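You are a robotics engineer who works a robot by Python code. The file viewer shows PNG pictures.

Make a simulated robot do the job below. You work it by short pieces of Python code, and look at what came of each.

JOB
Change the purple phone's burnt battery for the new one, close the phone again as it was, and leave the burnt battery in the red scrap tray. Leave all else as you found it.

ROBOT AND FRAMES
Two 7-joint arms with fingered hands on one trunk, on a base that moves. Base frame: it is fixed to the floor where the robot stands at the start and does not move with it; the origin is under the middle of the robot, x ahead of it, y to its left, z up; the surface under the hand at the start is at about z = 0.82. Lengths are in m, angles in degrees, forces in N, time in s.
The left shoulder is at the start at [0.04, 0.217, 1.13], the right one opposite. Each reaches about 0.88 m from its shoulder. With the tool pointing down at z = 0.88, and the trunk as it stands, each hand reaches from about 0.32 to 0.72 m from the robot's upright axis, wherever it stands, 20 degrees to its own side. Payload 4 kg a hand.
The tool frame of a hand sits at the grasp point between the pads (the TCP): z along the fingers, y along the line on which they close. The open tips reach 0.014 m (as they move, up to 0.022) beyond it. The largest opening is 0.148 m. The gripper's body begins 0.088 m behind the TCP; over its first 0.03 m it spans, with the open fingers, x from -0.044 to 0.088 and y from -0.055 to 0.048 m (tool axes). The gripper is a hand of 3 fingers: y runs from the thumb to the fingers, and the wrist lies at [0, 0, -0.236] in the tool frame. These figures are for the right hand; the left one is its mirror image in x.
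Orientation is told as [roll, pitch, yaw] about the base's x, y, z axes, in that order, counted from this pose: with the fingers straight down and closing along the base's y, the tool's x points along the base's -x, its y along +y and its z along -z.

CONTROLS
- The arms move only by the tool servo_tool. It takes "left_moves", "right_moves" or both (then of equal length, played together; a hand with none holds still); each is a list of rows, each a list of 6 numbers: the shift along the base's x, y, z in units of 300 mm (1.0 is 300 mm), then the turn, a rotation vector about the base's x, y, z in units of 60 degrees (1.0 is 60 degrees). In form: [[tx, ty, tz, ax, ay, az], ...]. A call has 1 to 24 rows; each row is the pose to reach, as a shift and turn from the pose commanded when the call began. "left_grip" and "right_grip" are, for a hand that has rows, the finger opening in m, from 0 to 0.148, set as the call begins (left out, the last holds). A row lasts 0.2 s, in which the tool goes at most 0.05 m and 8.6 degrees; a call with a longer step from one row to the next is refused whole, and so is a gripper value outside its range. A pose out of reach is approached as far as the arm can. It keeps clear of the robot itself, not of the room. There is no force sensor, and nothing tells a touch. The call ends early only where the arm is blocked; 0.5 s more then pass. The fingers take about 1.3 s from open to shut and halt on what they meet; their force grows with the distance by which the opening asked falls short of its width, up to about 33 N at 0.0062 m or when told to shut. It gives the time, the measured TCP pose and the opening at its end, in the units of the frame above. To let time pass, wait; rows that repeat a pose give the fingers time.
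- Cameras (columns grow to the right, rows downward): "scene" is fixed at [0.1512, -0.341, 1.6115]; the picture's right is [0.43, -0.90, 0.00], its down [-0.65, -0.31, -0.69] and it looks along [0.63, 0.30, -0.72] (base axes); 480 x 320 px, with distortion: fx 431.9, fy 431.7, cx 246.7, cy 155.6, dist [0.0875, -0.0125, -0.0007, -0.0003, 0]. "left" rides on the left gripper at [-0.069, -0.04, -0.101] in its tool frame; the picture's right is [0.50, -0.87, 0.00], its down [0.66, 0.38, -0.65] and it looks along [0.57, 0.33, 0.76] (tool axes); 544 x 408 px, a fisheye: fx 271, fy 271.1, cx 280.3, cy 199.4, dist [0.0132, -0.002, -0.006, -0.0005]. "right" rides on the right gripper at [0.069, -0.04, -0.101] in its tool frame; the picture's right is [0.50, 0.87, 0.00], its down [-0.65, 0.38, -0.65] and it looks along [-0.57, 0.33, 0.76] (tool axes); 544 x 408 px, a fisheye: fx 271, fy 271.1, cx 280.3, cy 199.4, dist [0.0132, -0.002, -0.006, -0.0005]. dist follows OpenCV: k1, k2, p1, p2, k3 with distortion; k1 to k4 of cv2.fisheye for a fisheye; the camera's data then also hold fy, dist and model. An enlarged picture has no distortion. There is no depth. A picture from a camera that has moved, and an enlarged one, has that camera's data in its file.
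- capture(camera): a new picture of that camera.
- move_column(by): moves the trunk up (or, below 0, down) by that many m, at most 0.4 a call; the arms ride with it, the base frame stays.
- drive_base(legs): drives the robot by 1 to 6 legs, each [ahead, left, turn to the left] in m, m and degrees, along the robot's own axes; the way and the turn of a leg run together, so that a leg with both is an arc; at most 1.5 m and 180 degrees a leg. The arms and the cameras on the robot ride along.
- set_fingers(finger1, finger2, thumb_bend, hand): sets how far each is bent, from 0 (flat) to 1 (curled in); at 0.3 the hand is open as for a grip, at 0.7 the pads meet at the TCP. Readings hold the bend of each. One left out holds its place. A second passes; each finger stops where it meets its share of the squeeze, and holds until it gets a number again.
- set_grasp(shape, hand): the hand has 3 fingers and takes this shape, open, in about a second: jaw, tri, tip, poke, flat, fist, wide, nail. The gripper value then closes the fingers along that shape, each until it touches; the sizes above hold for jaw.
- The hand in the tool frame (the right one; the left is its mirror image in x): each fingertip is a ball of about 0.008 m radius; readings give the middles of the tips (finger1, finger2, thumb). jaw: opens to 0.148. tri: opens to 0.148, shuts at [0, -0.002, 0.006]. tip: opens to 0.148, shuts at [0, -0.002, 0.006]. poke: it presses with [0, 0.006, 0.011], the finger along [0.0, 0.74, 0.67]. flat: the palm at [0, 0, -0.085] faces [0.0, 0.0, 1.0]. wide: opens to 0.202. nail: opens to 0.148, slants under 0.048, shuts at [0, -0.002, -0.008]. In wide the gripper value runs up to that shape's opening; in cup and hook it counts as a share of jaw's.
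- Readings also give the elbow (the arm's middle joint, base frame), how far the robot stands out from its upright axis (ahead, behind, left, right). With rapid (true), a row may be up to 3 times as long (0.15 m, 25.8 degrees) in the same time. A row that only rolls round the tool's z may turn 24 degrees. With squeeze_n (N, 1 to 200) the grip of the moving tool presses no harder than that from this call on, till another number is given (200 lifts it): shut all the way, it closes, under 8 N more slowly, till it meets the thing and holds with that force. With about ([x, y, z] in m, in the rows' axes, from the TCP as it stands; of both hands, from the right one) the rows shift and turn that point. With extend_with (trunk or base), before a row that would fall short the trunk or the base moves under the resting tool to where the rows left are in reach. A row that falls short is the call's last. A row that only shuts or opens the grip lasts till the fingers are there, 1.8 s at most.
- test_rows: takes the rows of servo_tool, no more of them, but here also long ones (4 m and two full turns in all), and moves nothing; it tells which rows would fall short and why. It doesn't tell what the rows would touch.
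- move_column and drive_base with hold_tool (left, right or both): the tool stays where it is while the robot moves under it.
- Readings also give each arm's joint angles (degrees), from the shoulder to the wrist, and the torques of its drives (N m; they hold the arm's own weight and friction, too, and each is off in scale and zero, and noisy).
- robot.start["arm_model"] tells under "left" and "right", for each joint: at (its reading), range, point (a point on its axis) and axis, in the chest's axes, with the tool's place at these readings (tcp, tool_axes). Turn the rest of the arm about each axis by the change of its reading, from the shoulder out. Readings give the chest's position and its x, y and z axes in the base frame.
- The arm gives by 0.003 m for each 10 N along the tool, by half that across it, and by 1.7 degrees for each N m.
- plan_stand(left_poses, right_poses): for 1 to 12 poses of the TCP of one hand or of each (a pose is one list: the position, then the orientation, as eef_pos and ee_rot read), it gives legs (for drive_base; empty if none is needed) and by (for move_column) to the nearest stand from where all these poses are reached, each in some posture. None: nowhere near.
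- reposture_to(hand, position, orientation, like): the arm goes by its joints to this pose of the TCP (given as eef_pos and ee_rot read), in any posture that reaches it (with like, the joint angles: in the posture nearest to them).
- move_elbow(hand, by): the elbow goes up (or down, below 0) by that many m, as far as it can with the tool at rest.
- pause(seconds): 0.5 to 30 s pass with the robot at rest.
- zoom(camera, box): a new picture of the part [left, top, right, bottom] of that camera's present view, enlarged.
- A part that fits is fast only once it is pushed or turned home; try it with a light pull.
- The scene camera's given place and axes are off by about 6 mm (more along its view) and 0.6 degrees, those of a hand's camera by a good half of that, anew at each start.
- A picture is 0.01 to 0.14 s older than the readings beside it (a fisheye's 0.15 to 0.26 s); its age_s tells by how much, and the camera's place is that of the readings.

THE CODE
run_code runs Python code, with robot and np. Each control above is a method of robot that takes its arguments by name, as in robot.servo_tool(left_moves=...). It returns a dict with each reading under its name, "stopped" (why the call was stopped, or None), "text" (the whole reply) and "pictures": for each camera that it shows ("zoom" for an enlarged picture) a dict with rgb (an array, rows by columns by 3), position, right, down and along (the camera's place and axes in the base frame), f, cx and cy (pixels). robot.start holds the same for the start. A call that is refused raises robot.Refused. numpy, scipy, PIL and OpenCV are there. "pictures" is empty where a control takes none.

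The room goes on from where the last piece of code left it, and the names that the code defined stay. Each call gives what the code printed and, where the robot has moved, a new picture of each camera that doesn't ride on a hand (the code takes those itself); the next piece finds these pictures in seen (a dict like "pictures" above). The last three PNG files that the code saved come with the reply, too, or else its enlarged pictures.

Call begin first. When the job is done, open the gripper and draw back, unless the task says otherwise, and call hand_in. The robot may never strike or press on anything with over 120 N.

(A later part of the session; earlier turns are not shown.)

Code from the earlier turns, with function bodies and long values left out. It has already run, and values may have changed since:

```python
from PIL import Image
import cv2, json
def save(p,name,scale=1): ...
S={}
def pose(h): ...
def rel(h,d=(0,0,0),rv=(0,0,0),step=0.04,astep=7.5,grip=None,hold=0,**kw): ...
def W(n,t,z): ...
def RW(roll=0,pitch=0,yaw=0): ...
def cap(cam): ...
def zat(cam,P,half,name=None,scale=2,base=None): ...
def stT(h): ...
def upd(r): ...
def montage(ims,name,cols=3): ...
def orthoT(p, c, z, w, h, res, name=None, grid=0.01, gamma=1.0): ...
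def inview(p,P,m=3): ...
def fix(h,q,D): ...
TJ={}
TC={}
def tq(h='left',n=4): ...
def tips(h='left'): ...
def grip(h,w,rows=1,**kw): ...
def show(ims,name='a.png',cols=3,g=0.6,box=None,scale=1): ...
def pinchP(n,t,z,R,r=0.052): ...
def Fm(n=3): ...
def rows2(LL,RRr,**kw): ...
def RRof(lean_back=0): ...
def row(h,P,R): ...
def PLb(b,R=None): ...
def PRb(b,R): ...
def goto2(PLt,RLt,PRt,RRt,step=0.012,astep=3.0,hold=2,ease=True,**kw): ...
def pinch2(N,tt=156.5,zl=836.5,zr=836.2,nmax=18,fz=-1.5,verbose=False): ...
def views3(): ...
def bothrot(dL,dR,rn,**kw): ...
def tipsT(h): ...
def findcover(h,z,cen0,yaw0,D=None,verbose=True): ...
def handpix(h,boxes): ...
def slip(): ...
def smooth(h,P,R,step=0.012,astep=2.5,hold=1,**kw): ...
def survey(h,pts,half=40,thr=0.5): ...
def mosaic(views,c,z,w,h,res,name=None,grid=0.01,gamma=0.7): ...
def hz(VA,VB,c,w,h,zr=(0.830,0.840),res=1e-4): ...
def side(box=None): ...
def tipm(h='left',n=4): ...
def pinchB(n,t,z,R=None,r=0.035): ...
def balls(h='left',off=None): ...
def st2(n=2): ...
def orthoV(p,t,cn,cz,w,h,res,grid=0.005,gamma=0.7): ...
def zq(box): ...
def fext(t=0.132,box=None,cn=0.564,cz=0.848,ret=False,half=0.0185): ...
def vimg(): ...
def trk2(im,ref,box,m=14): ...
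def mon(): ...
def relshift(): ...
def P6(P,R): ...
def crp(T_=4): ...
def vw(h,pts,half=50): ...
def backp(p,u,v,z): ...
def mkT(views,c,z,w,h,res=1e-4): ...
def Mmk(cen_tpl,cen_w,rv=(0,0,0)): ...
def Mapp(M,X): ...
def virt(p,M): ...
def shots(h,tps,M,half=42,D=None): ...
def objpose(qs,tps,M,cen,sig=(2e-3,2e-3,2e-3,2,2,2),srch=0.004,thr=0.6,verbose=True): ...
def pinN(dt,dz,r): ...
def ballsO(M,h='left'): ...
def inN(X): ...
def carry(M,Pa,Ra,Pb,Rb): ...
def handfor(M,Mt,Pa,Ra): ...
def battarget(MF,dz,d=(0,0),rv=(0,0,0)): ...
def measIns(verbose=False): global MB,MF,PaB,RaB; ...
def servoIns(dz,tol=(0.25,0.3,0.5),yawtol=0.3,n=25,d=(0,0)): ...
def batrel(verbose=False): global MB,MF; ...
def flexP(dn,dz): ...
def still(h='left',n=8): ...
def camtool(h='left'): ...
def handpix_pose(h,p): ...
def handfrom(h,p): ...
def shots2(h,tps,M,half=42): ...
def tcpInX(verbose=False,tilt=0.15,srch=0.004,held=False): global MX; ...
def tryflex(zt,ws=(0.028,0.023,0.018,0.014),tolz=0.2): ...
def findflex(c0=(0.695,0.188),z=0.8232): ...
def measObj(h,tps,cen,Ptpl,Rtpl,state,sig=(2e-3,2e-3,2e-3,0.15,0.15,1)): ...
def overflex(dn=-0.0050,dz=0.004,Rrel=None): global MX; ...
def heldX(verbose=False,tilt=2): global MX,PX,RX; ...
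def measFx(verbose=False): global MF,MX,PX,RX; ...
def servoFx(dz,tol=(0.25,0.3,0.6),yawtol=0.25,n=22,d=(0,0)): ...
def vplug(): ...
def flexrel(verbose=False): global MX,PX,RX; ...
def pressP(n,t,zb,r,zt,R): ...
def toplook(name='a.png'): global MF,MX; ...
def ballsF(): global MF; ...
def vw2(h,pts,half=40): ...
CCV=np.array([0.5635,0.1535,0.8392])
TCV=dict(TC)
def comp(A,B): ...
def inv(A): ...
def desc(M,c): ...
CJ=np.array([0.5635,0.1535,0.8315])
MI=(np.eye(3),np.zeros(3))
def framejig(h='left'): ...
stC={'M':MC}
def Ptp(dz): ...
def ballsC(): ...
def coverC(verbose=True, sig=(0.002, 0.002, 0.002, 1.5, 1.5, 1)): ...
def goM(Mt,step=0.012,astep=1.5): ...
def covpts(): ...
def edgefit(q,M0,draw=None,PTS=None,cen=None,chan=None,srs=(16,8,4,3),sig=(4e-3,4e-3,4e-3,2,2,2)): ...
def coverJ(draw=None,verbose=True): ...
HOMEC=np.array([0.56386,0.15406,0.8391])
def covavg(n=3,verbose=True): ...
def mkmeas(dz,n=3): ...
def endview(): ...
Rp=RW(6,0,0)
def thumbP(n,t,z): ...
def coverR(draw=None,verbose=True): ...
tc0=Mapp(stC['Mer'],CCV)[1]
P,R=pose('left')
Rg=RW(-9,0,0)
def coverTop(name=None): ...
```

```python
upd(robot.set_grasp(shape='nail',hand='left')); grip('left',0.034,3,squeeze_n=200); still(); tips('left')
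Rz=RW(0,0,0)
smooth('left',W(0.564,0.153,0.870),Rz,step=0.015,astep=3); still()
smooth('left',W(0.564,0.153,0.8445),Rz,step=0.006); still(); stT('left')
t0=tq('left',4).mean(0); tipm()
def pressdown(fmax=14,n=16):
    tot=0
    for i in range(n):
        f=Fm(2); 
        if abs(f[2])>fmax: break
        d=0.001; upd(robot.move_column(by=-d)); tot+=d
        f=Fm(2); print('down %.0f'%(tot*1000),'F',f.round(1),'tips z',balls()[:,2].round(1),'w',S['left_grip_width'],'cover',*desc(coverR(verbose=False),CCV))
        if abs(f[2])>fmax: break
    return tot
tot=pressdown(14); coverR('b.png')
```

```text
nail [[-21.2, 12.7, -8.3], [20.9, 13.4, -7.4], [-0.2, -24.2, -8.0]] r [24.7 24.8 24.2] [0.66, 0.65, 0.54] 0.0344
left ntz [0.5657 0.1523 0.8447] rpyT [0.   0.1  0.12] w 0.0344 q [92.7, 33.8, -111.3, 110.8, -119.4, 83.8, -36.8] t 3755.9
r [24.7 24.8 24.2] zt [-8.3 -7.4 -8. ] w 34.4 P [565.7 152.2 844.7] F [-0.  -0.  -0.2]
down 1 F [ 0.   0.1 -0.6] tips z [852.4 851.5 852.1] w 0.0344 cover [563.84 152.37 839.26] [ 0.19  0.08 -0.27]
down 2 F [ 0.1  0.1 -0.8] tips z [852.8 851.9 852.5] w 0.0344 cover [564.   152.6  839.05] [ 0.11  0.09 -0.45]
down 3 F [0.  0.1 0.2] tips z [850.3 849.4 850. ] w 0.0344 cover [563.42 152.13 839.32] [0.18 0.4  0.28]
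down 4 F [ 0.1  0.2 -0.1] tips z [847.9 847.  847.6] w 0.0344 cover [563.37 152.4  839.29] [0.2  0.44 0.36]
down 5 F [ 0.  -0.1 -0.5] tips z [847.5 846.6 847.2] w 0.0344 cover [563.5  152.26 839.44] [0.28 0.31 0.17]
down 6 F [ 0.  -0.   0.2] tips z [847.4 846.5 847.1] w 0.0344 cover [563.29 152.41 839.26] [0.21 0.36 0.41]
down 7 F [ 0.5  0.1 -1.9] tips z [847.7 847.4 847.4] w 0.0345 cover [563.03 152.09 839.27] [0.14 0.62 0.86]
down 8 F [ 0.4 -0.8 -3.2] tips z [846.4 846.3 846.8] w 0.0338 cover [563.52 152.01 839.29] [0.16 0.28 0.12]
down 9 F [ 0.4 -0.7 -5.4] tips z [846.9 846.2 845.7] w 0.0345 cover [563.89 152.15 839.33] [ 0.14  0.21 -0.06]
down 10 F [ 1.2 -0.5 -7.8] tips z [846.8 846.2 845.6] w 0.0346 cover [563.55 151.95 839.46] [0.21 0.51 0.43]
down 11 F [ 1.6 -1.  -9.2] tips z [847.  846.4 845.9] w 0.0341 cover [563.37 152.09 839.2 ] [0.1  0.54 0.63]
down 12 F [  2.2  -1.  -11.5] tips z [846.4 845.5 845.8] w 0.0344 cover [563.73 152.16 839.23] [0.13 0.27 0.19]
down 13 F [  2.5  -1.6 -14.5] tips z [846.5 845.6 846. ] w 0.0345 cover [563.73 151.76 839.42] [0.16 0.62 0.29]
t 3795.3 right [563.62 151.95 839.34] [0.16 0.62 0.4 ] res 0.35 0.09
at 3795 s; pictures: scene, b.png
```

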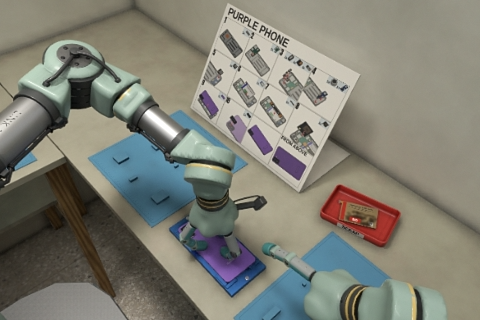

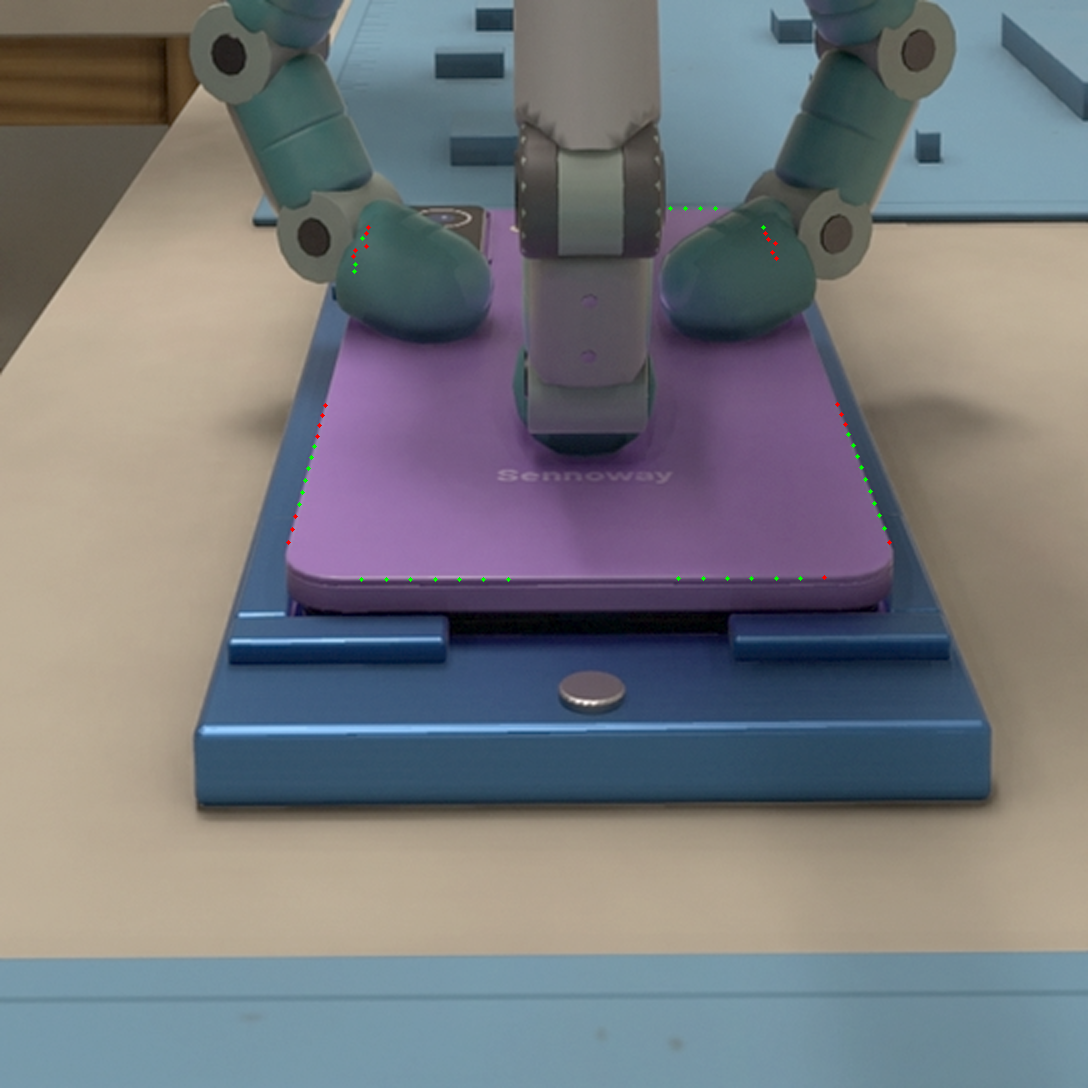

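```python
upd(robot.move_column(by=-0.0012)); print(Fm(3).round(1))
upd(robot.move_column(by=0.005)); print(Fm(1).round(1)); upd(robot.move_column(by=0.0092)); print(Fm(1).round(1))
P,R=pose('left'); smooth('left',P+np.array([0,0,0.04]),R,step=0.012)
upd(robot.set_grasp(shape='jaw',hand='left'))
smooth('left',pinchP(0.5635,0.152,0.900,Rg),Rg,step=0.02,astep=3,left_grip=0.106); still()
M_a=coverTop(); stC['Mer']=Mmk(CCV,(0.5637,0.1524,0.8392),(0,0,0)); coverR('b.png')
def endzoom():
    pr=cap('right'); q=zat('right',W(0.5635,0.068,0.833),30,base=pr); return fix('right',dict(q,position=pr['position']),np.zeros(6))
EZ0=endzoom(); show([np.asarray(EZ0['rgb'])[::-1,::-1]],'a.png',1,g=0.45,scale=2)
```

```text
[  2.6  -2.7 -16.5]
[ 1.3 -0.9 -7.7]
[0.  0.2 0.2]
  obj [('SL', 0.75), ('SR', 0.78)] rms 0.001 cen [563.81 154.   830.98] rv [-0.    0.   -0.11]
  obj [('flash', 0.95), ('logo', 0.92), ('big', 0.98), ('small', 0.98)] rms 0.007 cen [564.15 154.51 838.73] rv [-0.    0.01 -0.17]
cover in jig [563.84 154.01 839.25] [-0.    0.01 -0.06]
t 3806.6 right [563.95 152.37 839.21] [ 0.12  0.18 -0.15] res 0.09 0.10
at 3807 s; pictures: scene, b.png, a.png
```

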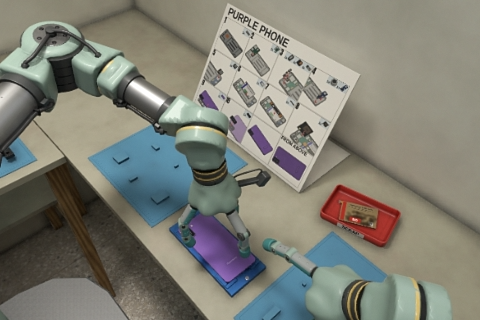

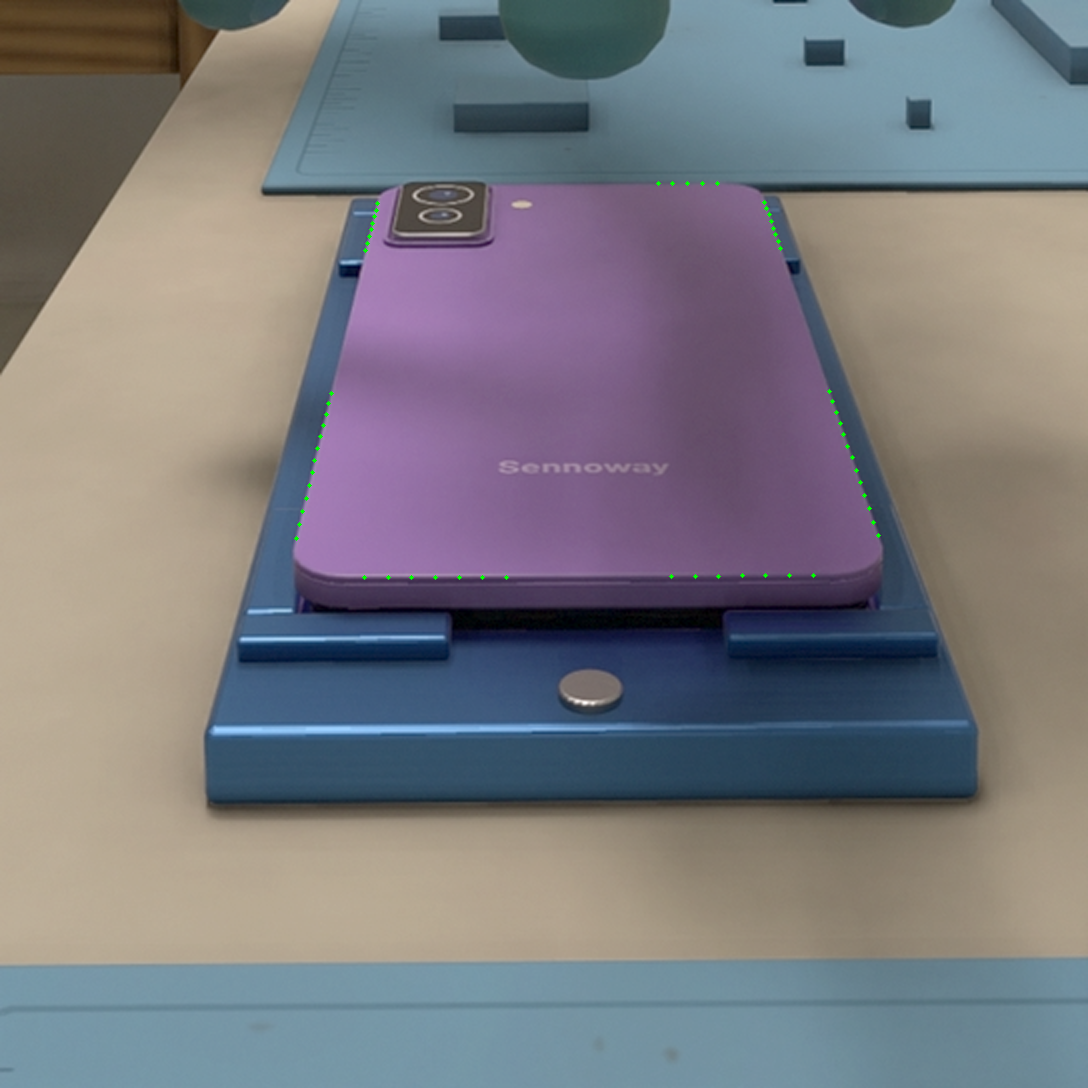

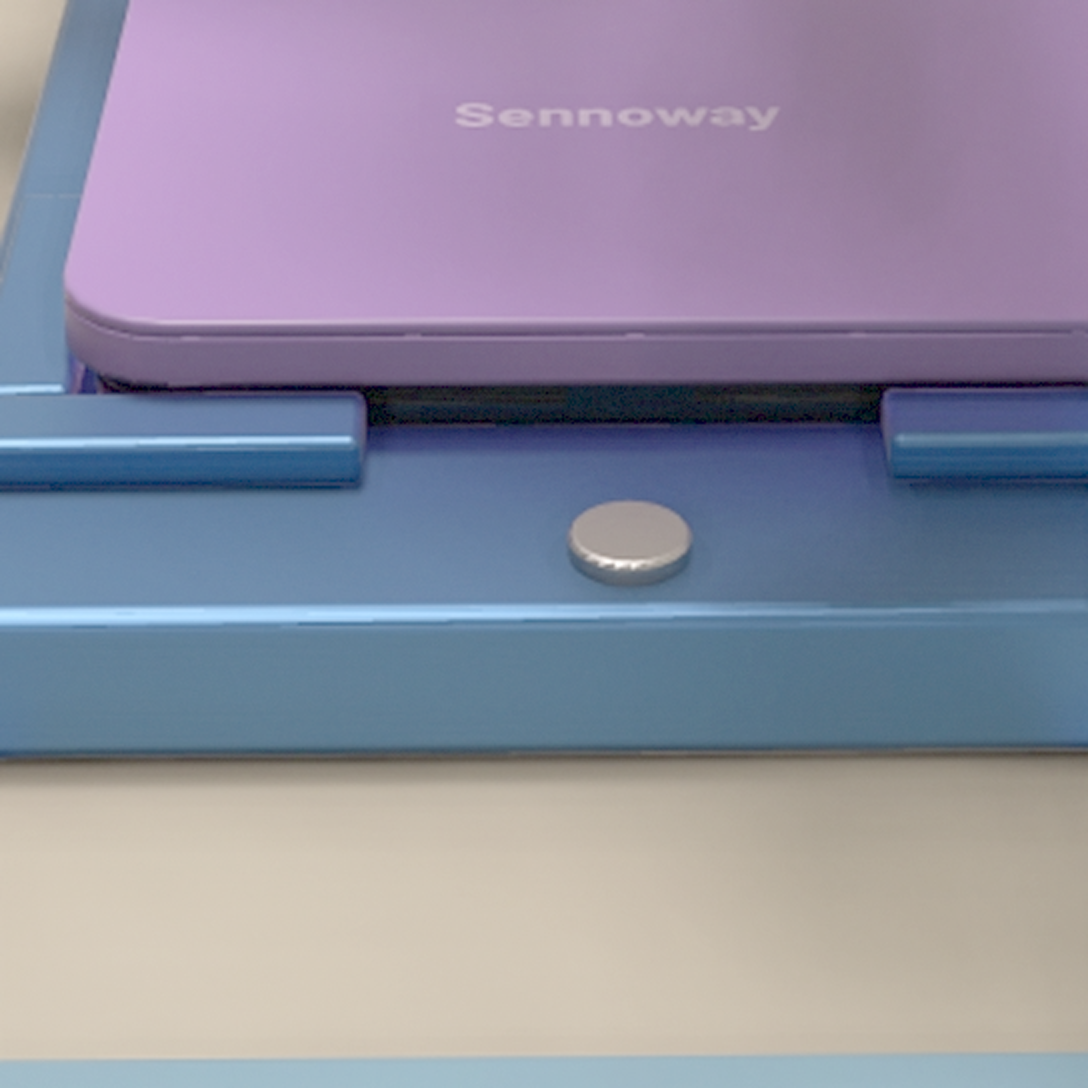

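```python
grip('left',0.148,2); still()
smooth('left',thumbP(0.5645,0.256,0.880),Rp,step=0.02); still()
smooth('left',thumbP(0.5645,0.254,0.850),Rp,step=0.008); still(); b=balls()[2]
upd(robot.move_column(by=float((842.8-b[2])/1000))); still(); t0=tq('left',3).mean(0); st2(); coverR(); EZ1=endzoom()
for i in range(16):
    rel('left',W(0,-0.0012,0),step=0.0006,hold=2); still('left',3)
    f=Fm(2); b=balls()[2]; Me=coverR(verbose=False); c,r=desc(Me,CCV); print('thumb',b.round(1),'F',f.round(1),'cover',c,r)
    if np.hypot(f[0],f[1])>2.6 or abs(f[2])>5: break
EZ2=endzoom(); show([np.asarray(q['rgb'])[::-1,::-1][130:330] for q in (EZ1,EZ2)],'a.png',1,g=0.45,scale=2)
```

```text
f1 [635.6 376.9 856.1] f2 [493.2 376.4 857. ] th [565.5 253.7 842.8] w 147.4 F [ 0.1  0.1 -0.2]
t 3826.3 right [563.99 152.08 839.4 ] [ 0.15  0.04 -0.19] res 0.03 0.09
thumb [564.7 251.2 842.2] F [ 0.1  0.1 -0.8] cover [564.   152.08 839.38] [ 0.15  0.09 -0.18]
thumb [565.7 250.  843.3] F [-0.   0.1  0.1] cover [563.99 152.05 839.39] [ 0.16  0.09 -0.18]
thumb [565.  249.2 843.8] F [ 0.2  0.2 -0.4] cover [563.98 152.02 839.38] [ 0.14  0.06 -0.18]
thumb [564.7 247.4 844.3] F [ 0.1  0.1 -0.4] cover [563.97 152.09 839.37] [ 0.15  0.02 -0.18]
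thumb [565.2 246.7 841.3] F [ 0.4 -0.2 -0.2] cover [563.99 152.1  839.4 ] [ 0.16  0.08 -0.18]
thumb [567.5 245.2 843.3] F [ 0.1 -0.1 -0.1] cover [564.   152.   839.41] [ 0.15  0.07 -0.18]
thumb [565.3 244.  842.5] F [ 0.1  0.2 -0.3] cover [564.   152.1  839.37] [ 0.14  0.1  -0.18]
thumb [566.1 243.4 842.2] F [0.2 0.1 0.3] cover [564.02 152.03 839.38] [ 0.15  0.14 -0.18]
thumb [563.6 242.9 843.4] F [-0.2 -2.9 -0.2] cover [563.87 151.3  839.37] [ 0.12  0.06 -0.12]
at 3855 s; pictures: scene, a.png
```

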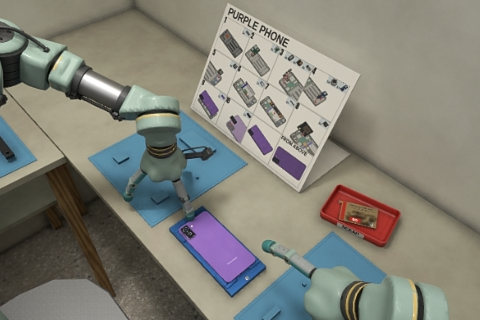

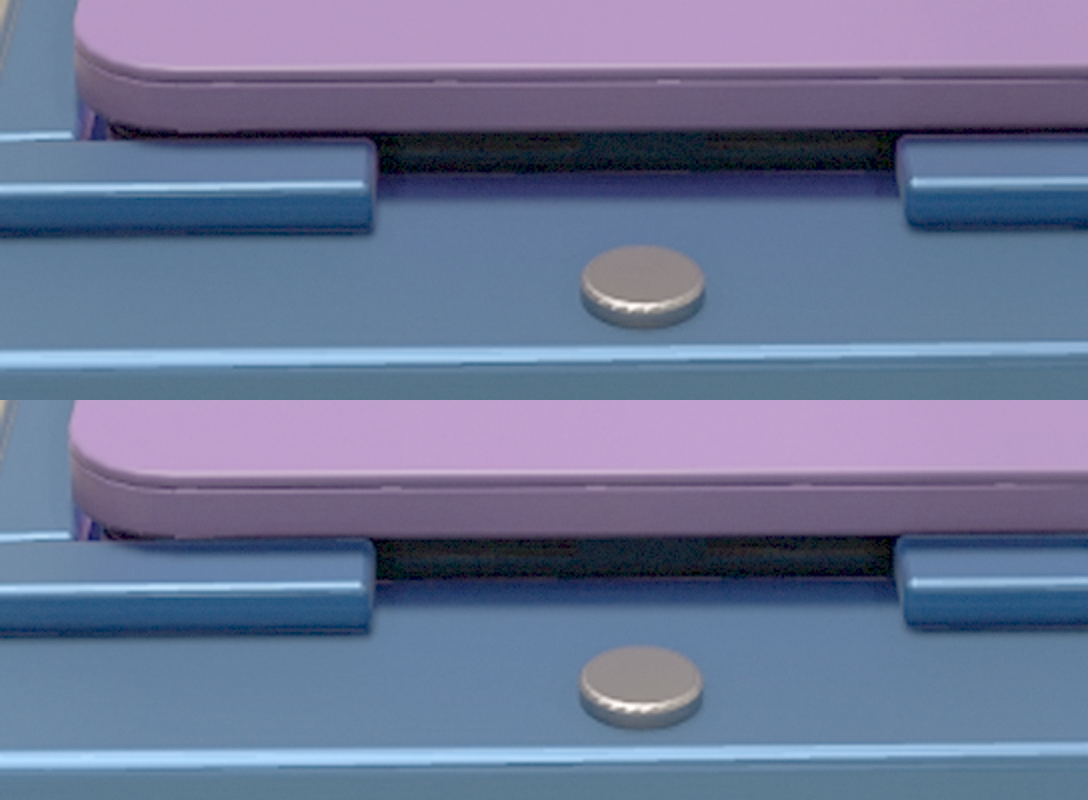

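```python
rel('left',W(0,0.005,0.001),step=0.002,hold=1); P,R=pose('left'); smooth('left',P+np.array([0,0,0.035]),R,step=0.012); still()
def prof(q,n0,n1):
    a=orthoT(q,(0.5635,0.068),0.830,0.05,0.06,5e-5,grid=0).astype(float)   # rows: n, cols: t (left=+t)
    r0=int(600-(n1-0.5635)/5e-5); r1=int(600-(n0-0.5635)/5e-5); return (a[r0:r1]**0.5).mean((0,2))
def shift(pa,pb,i0,i1,m=40):
    ga=np.gradient(cv2.GaussianBlur(pa[None],(0,0),2)[0]); gb=np.gradient(cv2.GaussianBlur(pb[None],(0,0),2)[0])
    cc=[(ga[i0:i1]*gb[i0+k:i1+k]).sum() for k in range(-m,m+1)]; return (int(np.argmax(cc))-m)*0.05
pa=prof(EZ1,0.570,0.578); pb=prof(EZ2,0.570,0.578)
tt=68-(np.arange(len(pa))-500)*0.05
g=np.gradient(cv2.GaussianBlur(pa[None],(0,0),3)[0]); idx=[i for i in range(45,len(g)-45) if abs(g[i])>0.03 and abs(g[i])==np.abs(g[i-15:i+15]).max()]
for i in idx: print('edge at plane t=%.1f'%tt[i],'grad %.2f'%g[i],'shift mm %.2f'%shift(pa,pb,max(40,i-14),min(len(g)-41,i+14),m=22))
smooth('left',pinchP(0.5635,0.152,0.900,Rg),Rg,step=0.025,astep=3,left_grip=0.106); still()
M_b=coverTop()
```

```text
edge at plane t=88.0 grad -0.27 shift mm 0.90
edge at plane t=86.1 grad 0.18 shift mm 0.90
edge at plane t=78.9 grad -0.19 shift mm 0.85
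edge at plane t=77.1 grad 0.07 shift mm -0.15
edge at plane t=75.0 grad -0.04 shift mm 0.65
edge at plane t=73.1 grad 0.19 shift mm 0.90
edge at plane t=71.9 grad 0.05 shift mm -0.35
edge at plane t=69.3 grad 0.09 shift mm 0.90
edge at plane t=51.0 grad 0.38 shift mm 0.00
edge at plane t=49.5 grad -0.41 shift mm 0.00
  obj [('SL', 0.75), ('SR', 0.78)] rms 0.000 cen [563.56 153.45 831.15] rv [-0.    0.   -0.08]
  obj [('flash', 0.94), ('logo', 0.92), ('big', 0.98), ('small', 0.98)] rms 0.006 cen [563.84 153.18 838.89] rv [-0.    0.   -0.11]
cover in jig [563.78 153.24 839.25] [-0.    0.   -0.03]
at 3864 s; pictures: scene, 12083_zoom.png, 12084_zoom.png, 12085_zoom.png
```

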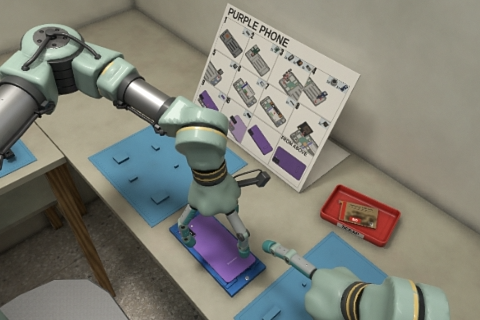

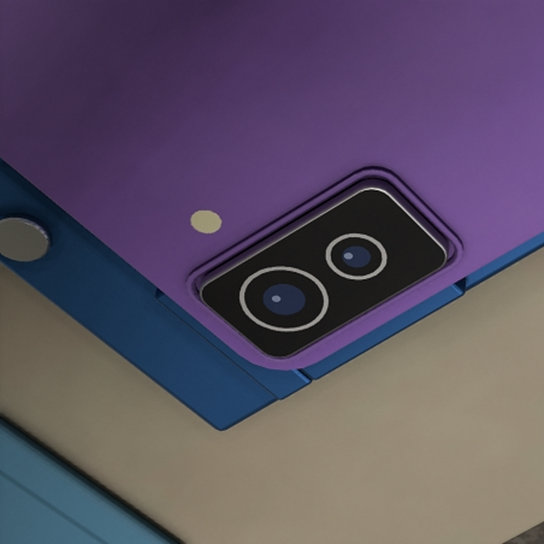

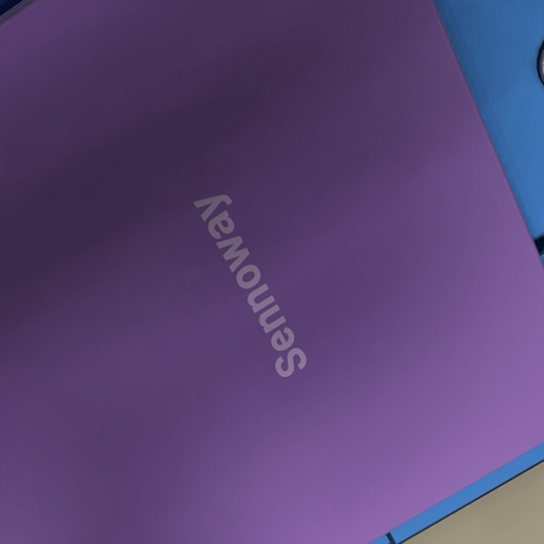

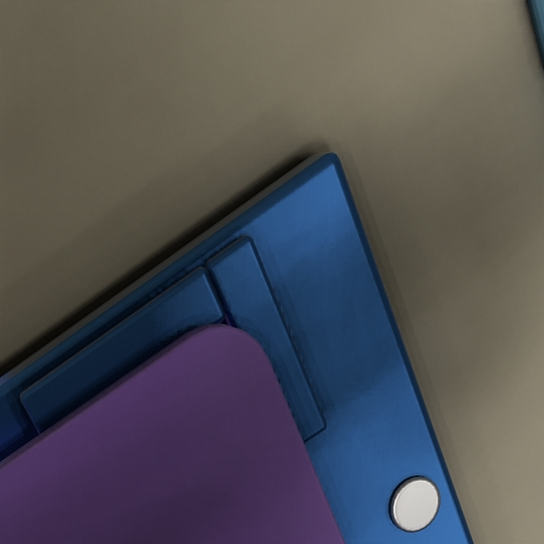

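```python
grip('left',0.148,2); still()
smooth('left',thumbP(0.5645,0.056,0.880),Rp,step=0.015,astep=3); still()
smooth('left',thumbP(0.5645,0.056,0.850),Rp,step=0.008); still(); b=balls()[2]
upd(robot.move_column(by=float((842.6-b[2])/1000))); still(); t0=tq('left',3).mean(0); st2()
stC['Mr']=Mmk(CCV,(0.56378,0.15324,0.83925),(0,0,0))
def coverL():
    p=cap('left'); Xs=[W(0.543,0.218,0.84),W(*TC['logo']['c']),W(0.605,0.075,0.8315)]
    qs=[fix('left',dict(zat('left',X,45,base=p),position=p['position']),np.zeros(6)) for X in Xs if inview(p,X,8)]
    return qs
for i in range(14):
    rel('left',W(0,0.0012,0),step=0.0006,hold=2); still('left',3)
    f=Fm(2); b=balls()[2]; print('thumb',b.round(1),'F',f.round(1))
    if np.hypot(f[0],f[1])>2.6 or abs(f[2])>5: break
rel('left',W(0,-0.005,0.001),step=0.002,hold=1); P,R=pose('left'); smooth('left',P+np.array([0,0,0.035]),R,step=0.012); still()
smooth('left',pinchP(0.5635,0.152,0.900,Rg),Rg,step=0.02,astep=3,left_grip=0.106); still()
M_c=coverTop('a.png'); stC['Mer']=Mmk(CCV,(0.5637,0.1526,0.8392),(0,0,0)); coverR('b.png')
```

```text
f1 [633.9 176.8 855.1] f2 [492.4 177.6 854.3] th [563.   55.  842.8] w 148.0 F [ 0.1 -0.2  0.2]
thumb [561.6  57.  843.6] F [ 0.   0.1 -0.6]
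thumb [563.7  57.4 843.9] F [-0.  -0.1  0.1]
thumb [563.7  58.7 844.5] F [-0.1 -0.1 -0.4]
thumb [563.1  59.8 844.1] F [ 0.1 -0.  -0.1]
thumb [563.9  60.2 844.3] F [ 0.  -0.2 -0.2]
thumb [563.3  61.9 844.7] F [ 0.1 -0.   0.1]
thumb [564.1  63.4 843.6] F [-0.1 -0.1 -0.3]
thumb [562.4  63.2 844. ] F [ 0.1  0.3 -0.7]
thumb [563.1  63.6 844.4] F [-0.1  0.2 -0.1]
thumb [563.8  66.9 844.2] F [-0.   0.8 -1.3]
thumb [562.9  67.5 844.5] F [ 0.   1.  -1.6]
thumb [561.7  70.2 843.7] F [-0.2  1.3 -1.4]
thumb [563.   69.1 843.9] F [ 0.2  2.1 -2.1]
thumb [563.1  72.  846.5] F [-0.   1.6 -2.5]
  obj [('SL', 0.75), ('SR', 0.78)] rms 0.001 cen [563.47 151.83 831.49] rv [-0.    0.   -0.07]
  obj [('flash', 0.95), ('logo', 0.92), ('big', 0.97), ('small', 0.98)] rms 0.030 cen [563.67 152.48 839.24] rv [ 0.   -0.01 -0.2 ]
cover in jig [563.69 154.15 839.25] [ 0.   -0.01 -0.13]
t 3931.1 right [563.83 152.24 839.34] [ 0.13  0.26 -0.18] res 0.07 0.10
at 3931 s; pictures: scene, a.png, b.png
```

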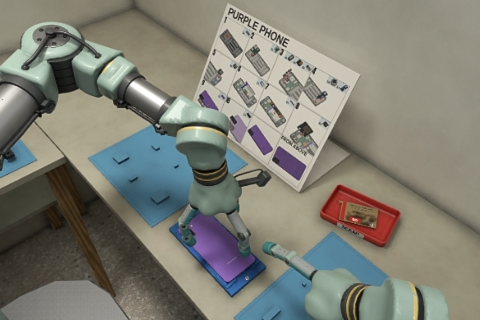

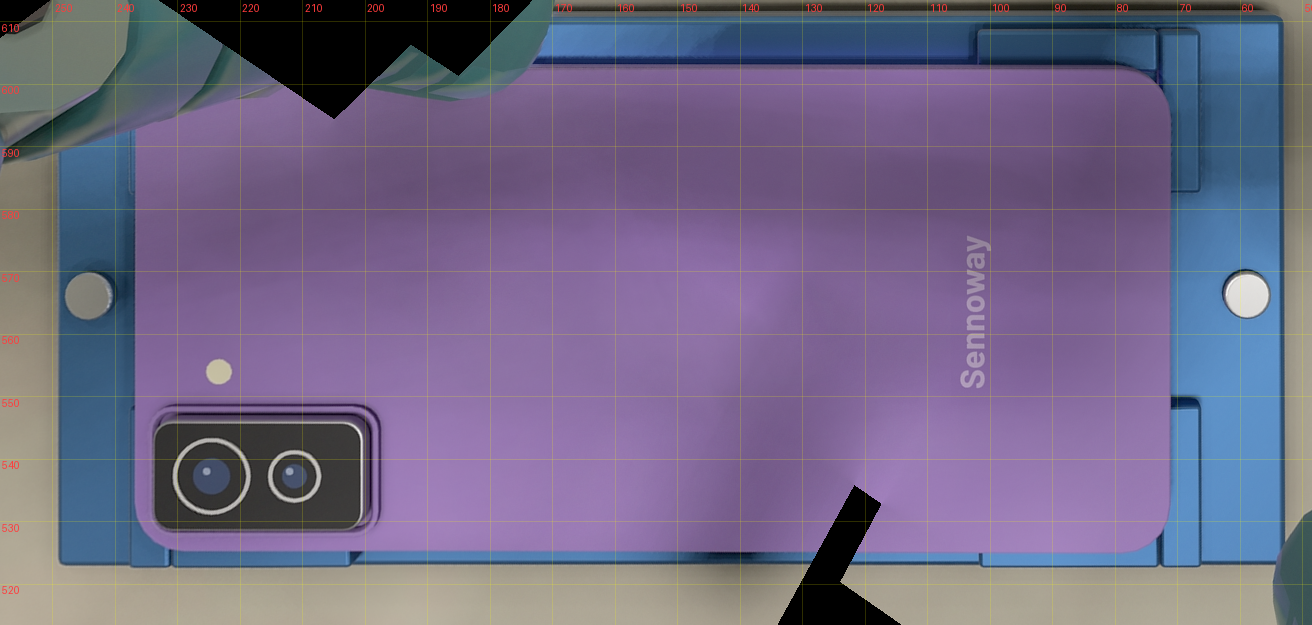

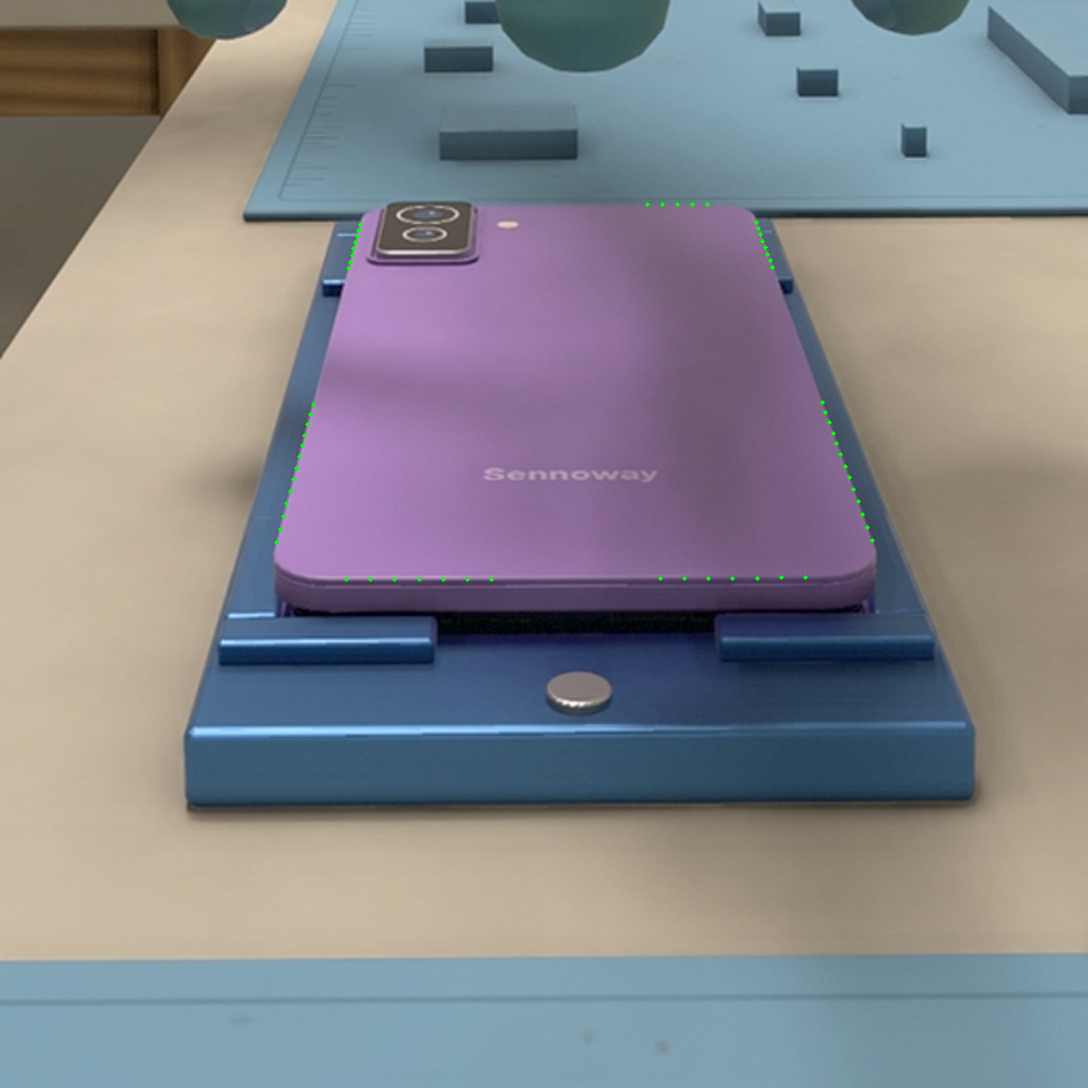

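```python
P,R=pose('left'); smooth('left',P+np.array([0,0,0.06]),R,step=0.02,left_grip=0.148)
Pr,Rr=pose('right'); smooth('right',Pr+np.array([0,0,0.05]),Rr,step=0.02)
upd(robot.move_column(by=0.05)); still()
P,R=pose('left'); Pt=P+W(-0.06,0.16,0); print(robot.test_rows(left_moves=[row('left',Pt,R)])['text'][:200]); smooth('left',Pt,R,step=0.03)
Pr,Rr=pose('right'); Pt=Pr+W(-0.04,-0.10,0); print(robot.test_rows(right_moves=[row('right',Pt,Rr)])['text'][:200]); smooth('right',Pt,Rr,step=0.03)
still(); stT('left'); stT('right')
s=cap('scene'); st=robot.start['pictures']['scene']
montage([cv2.resize(np.asarray(x['rgb']).astype(np.uint8),None,fx=2,fy=2,interpolation=cv2.INTER_CUBIC) for x in (st,s)],'a.png',1)
q1=zat('scene',W(0.5635,0.1535,0.835),75,base=s); q2=zat('scene',W(0.851,0.0,0.825),60,base=s)
montage([np.asarray(q1['rgb']),np.asarray(q2['rgb'])],'b.png',2)
```

```text
every row is in reach
left fingertips at the last pose, as now bent (base frame): [[0.656, 0.091, 1.007], [0.523, 0.144, 1.007], [0.544, 0.005, 1.026]]
every row is in reach
right fingertips at the last pose, as now bent (base frame): [[0.352, -0.337, 1.01], [0.452, -0.28, 1.094], [0.483, -0.391, 1.01]]
left ntz [0.5033 0.2866 1.02  ] rpyT [-8.8  -0.3  -0.08] w 0.1469 q [110.5, 65.4, -107.3, 124.5, -106.1, 94.4, -61.7] t 3941.6
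right ntz [ 0.5224 -0.1566  1.0403] rpyT [ 25.2  -35.9   51.22] w 0.1476 q [69.0, 62.7, -62.2, 120.9, -91.4, 79.0, 61.1] t 3941.6
at 3942 s; pictures: scene, a.png, b.png
```

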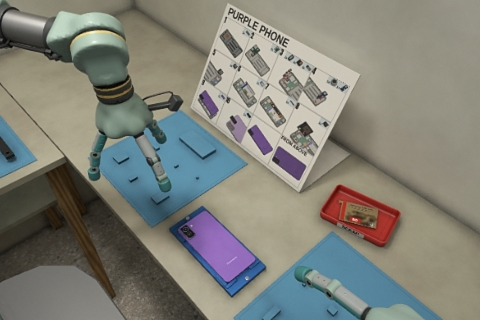

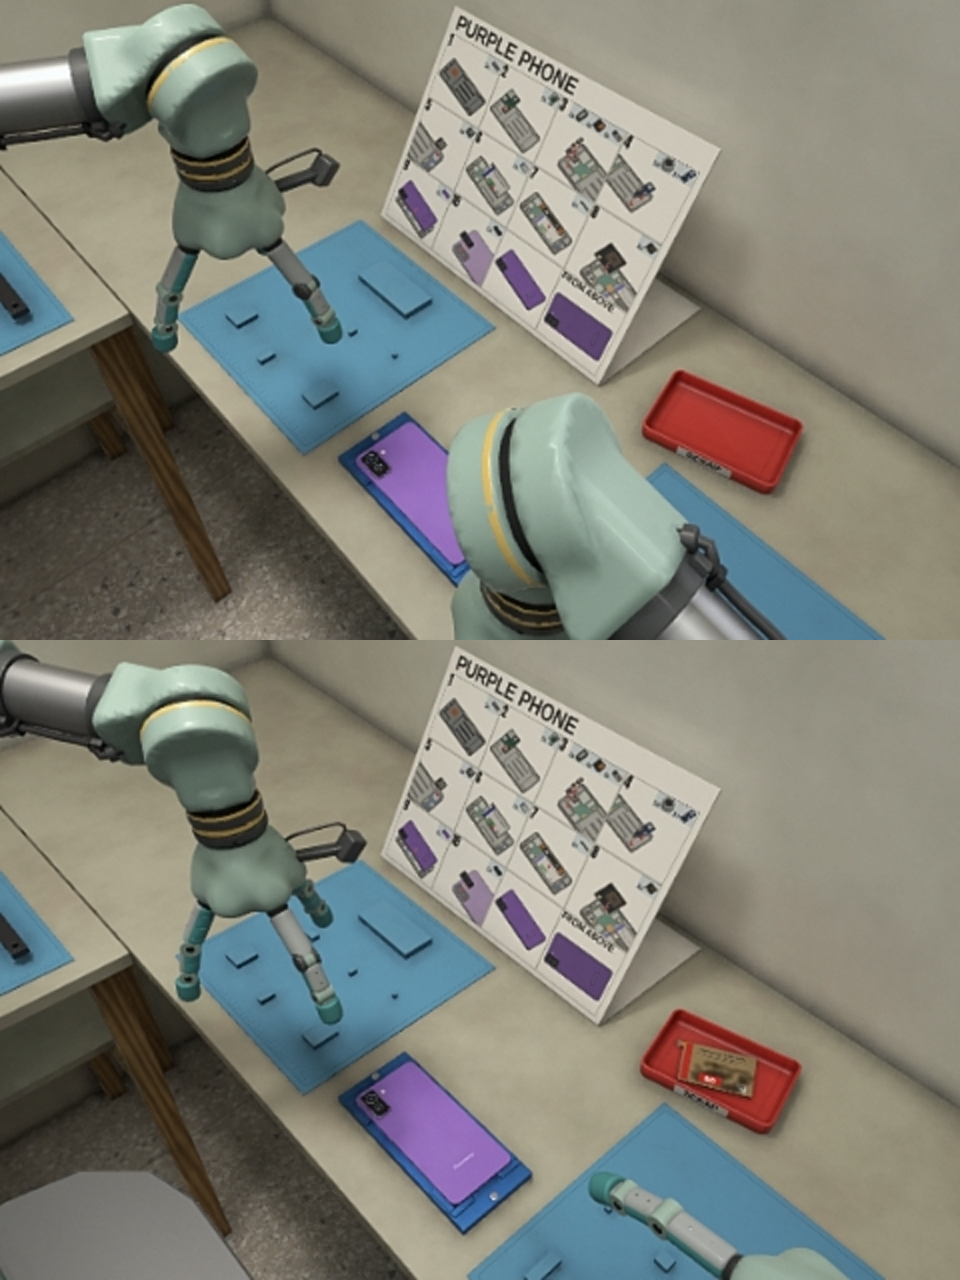

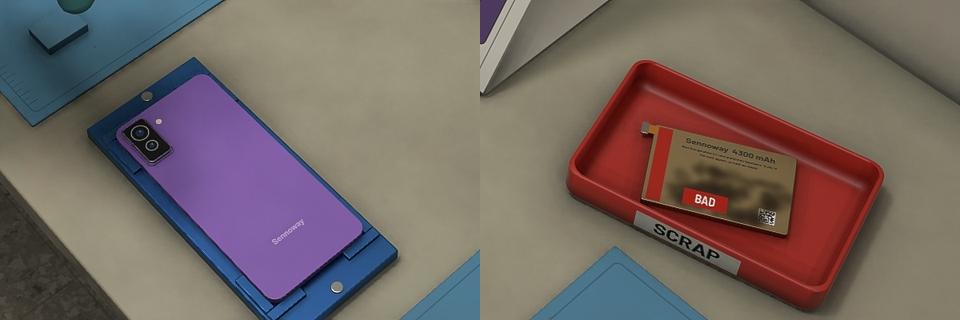

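Request:
hand_in()

```text
Handed in.
```

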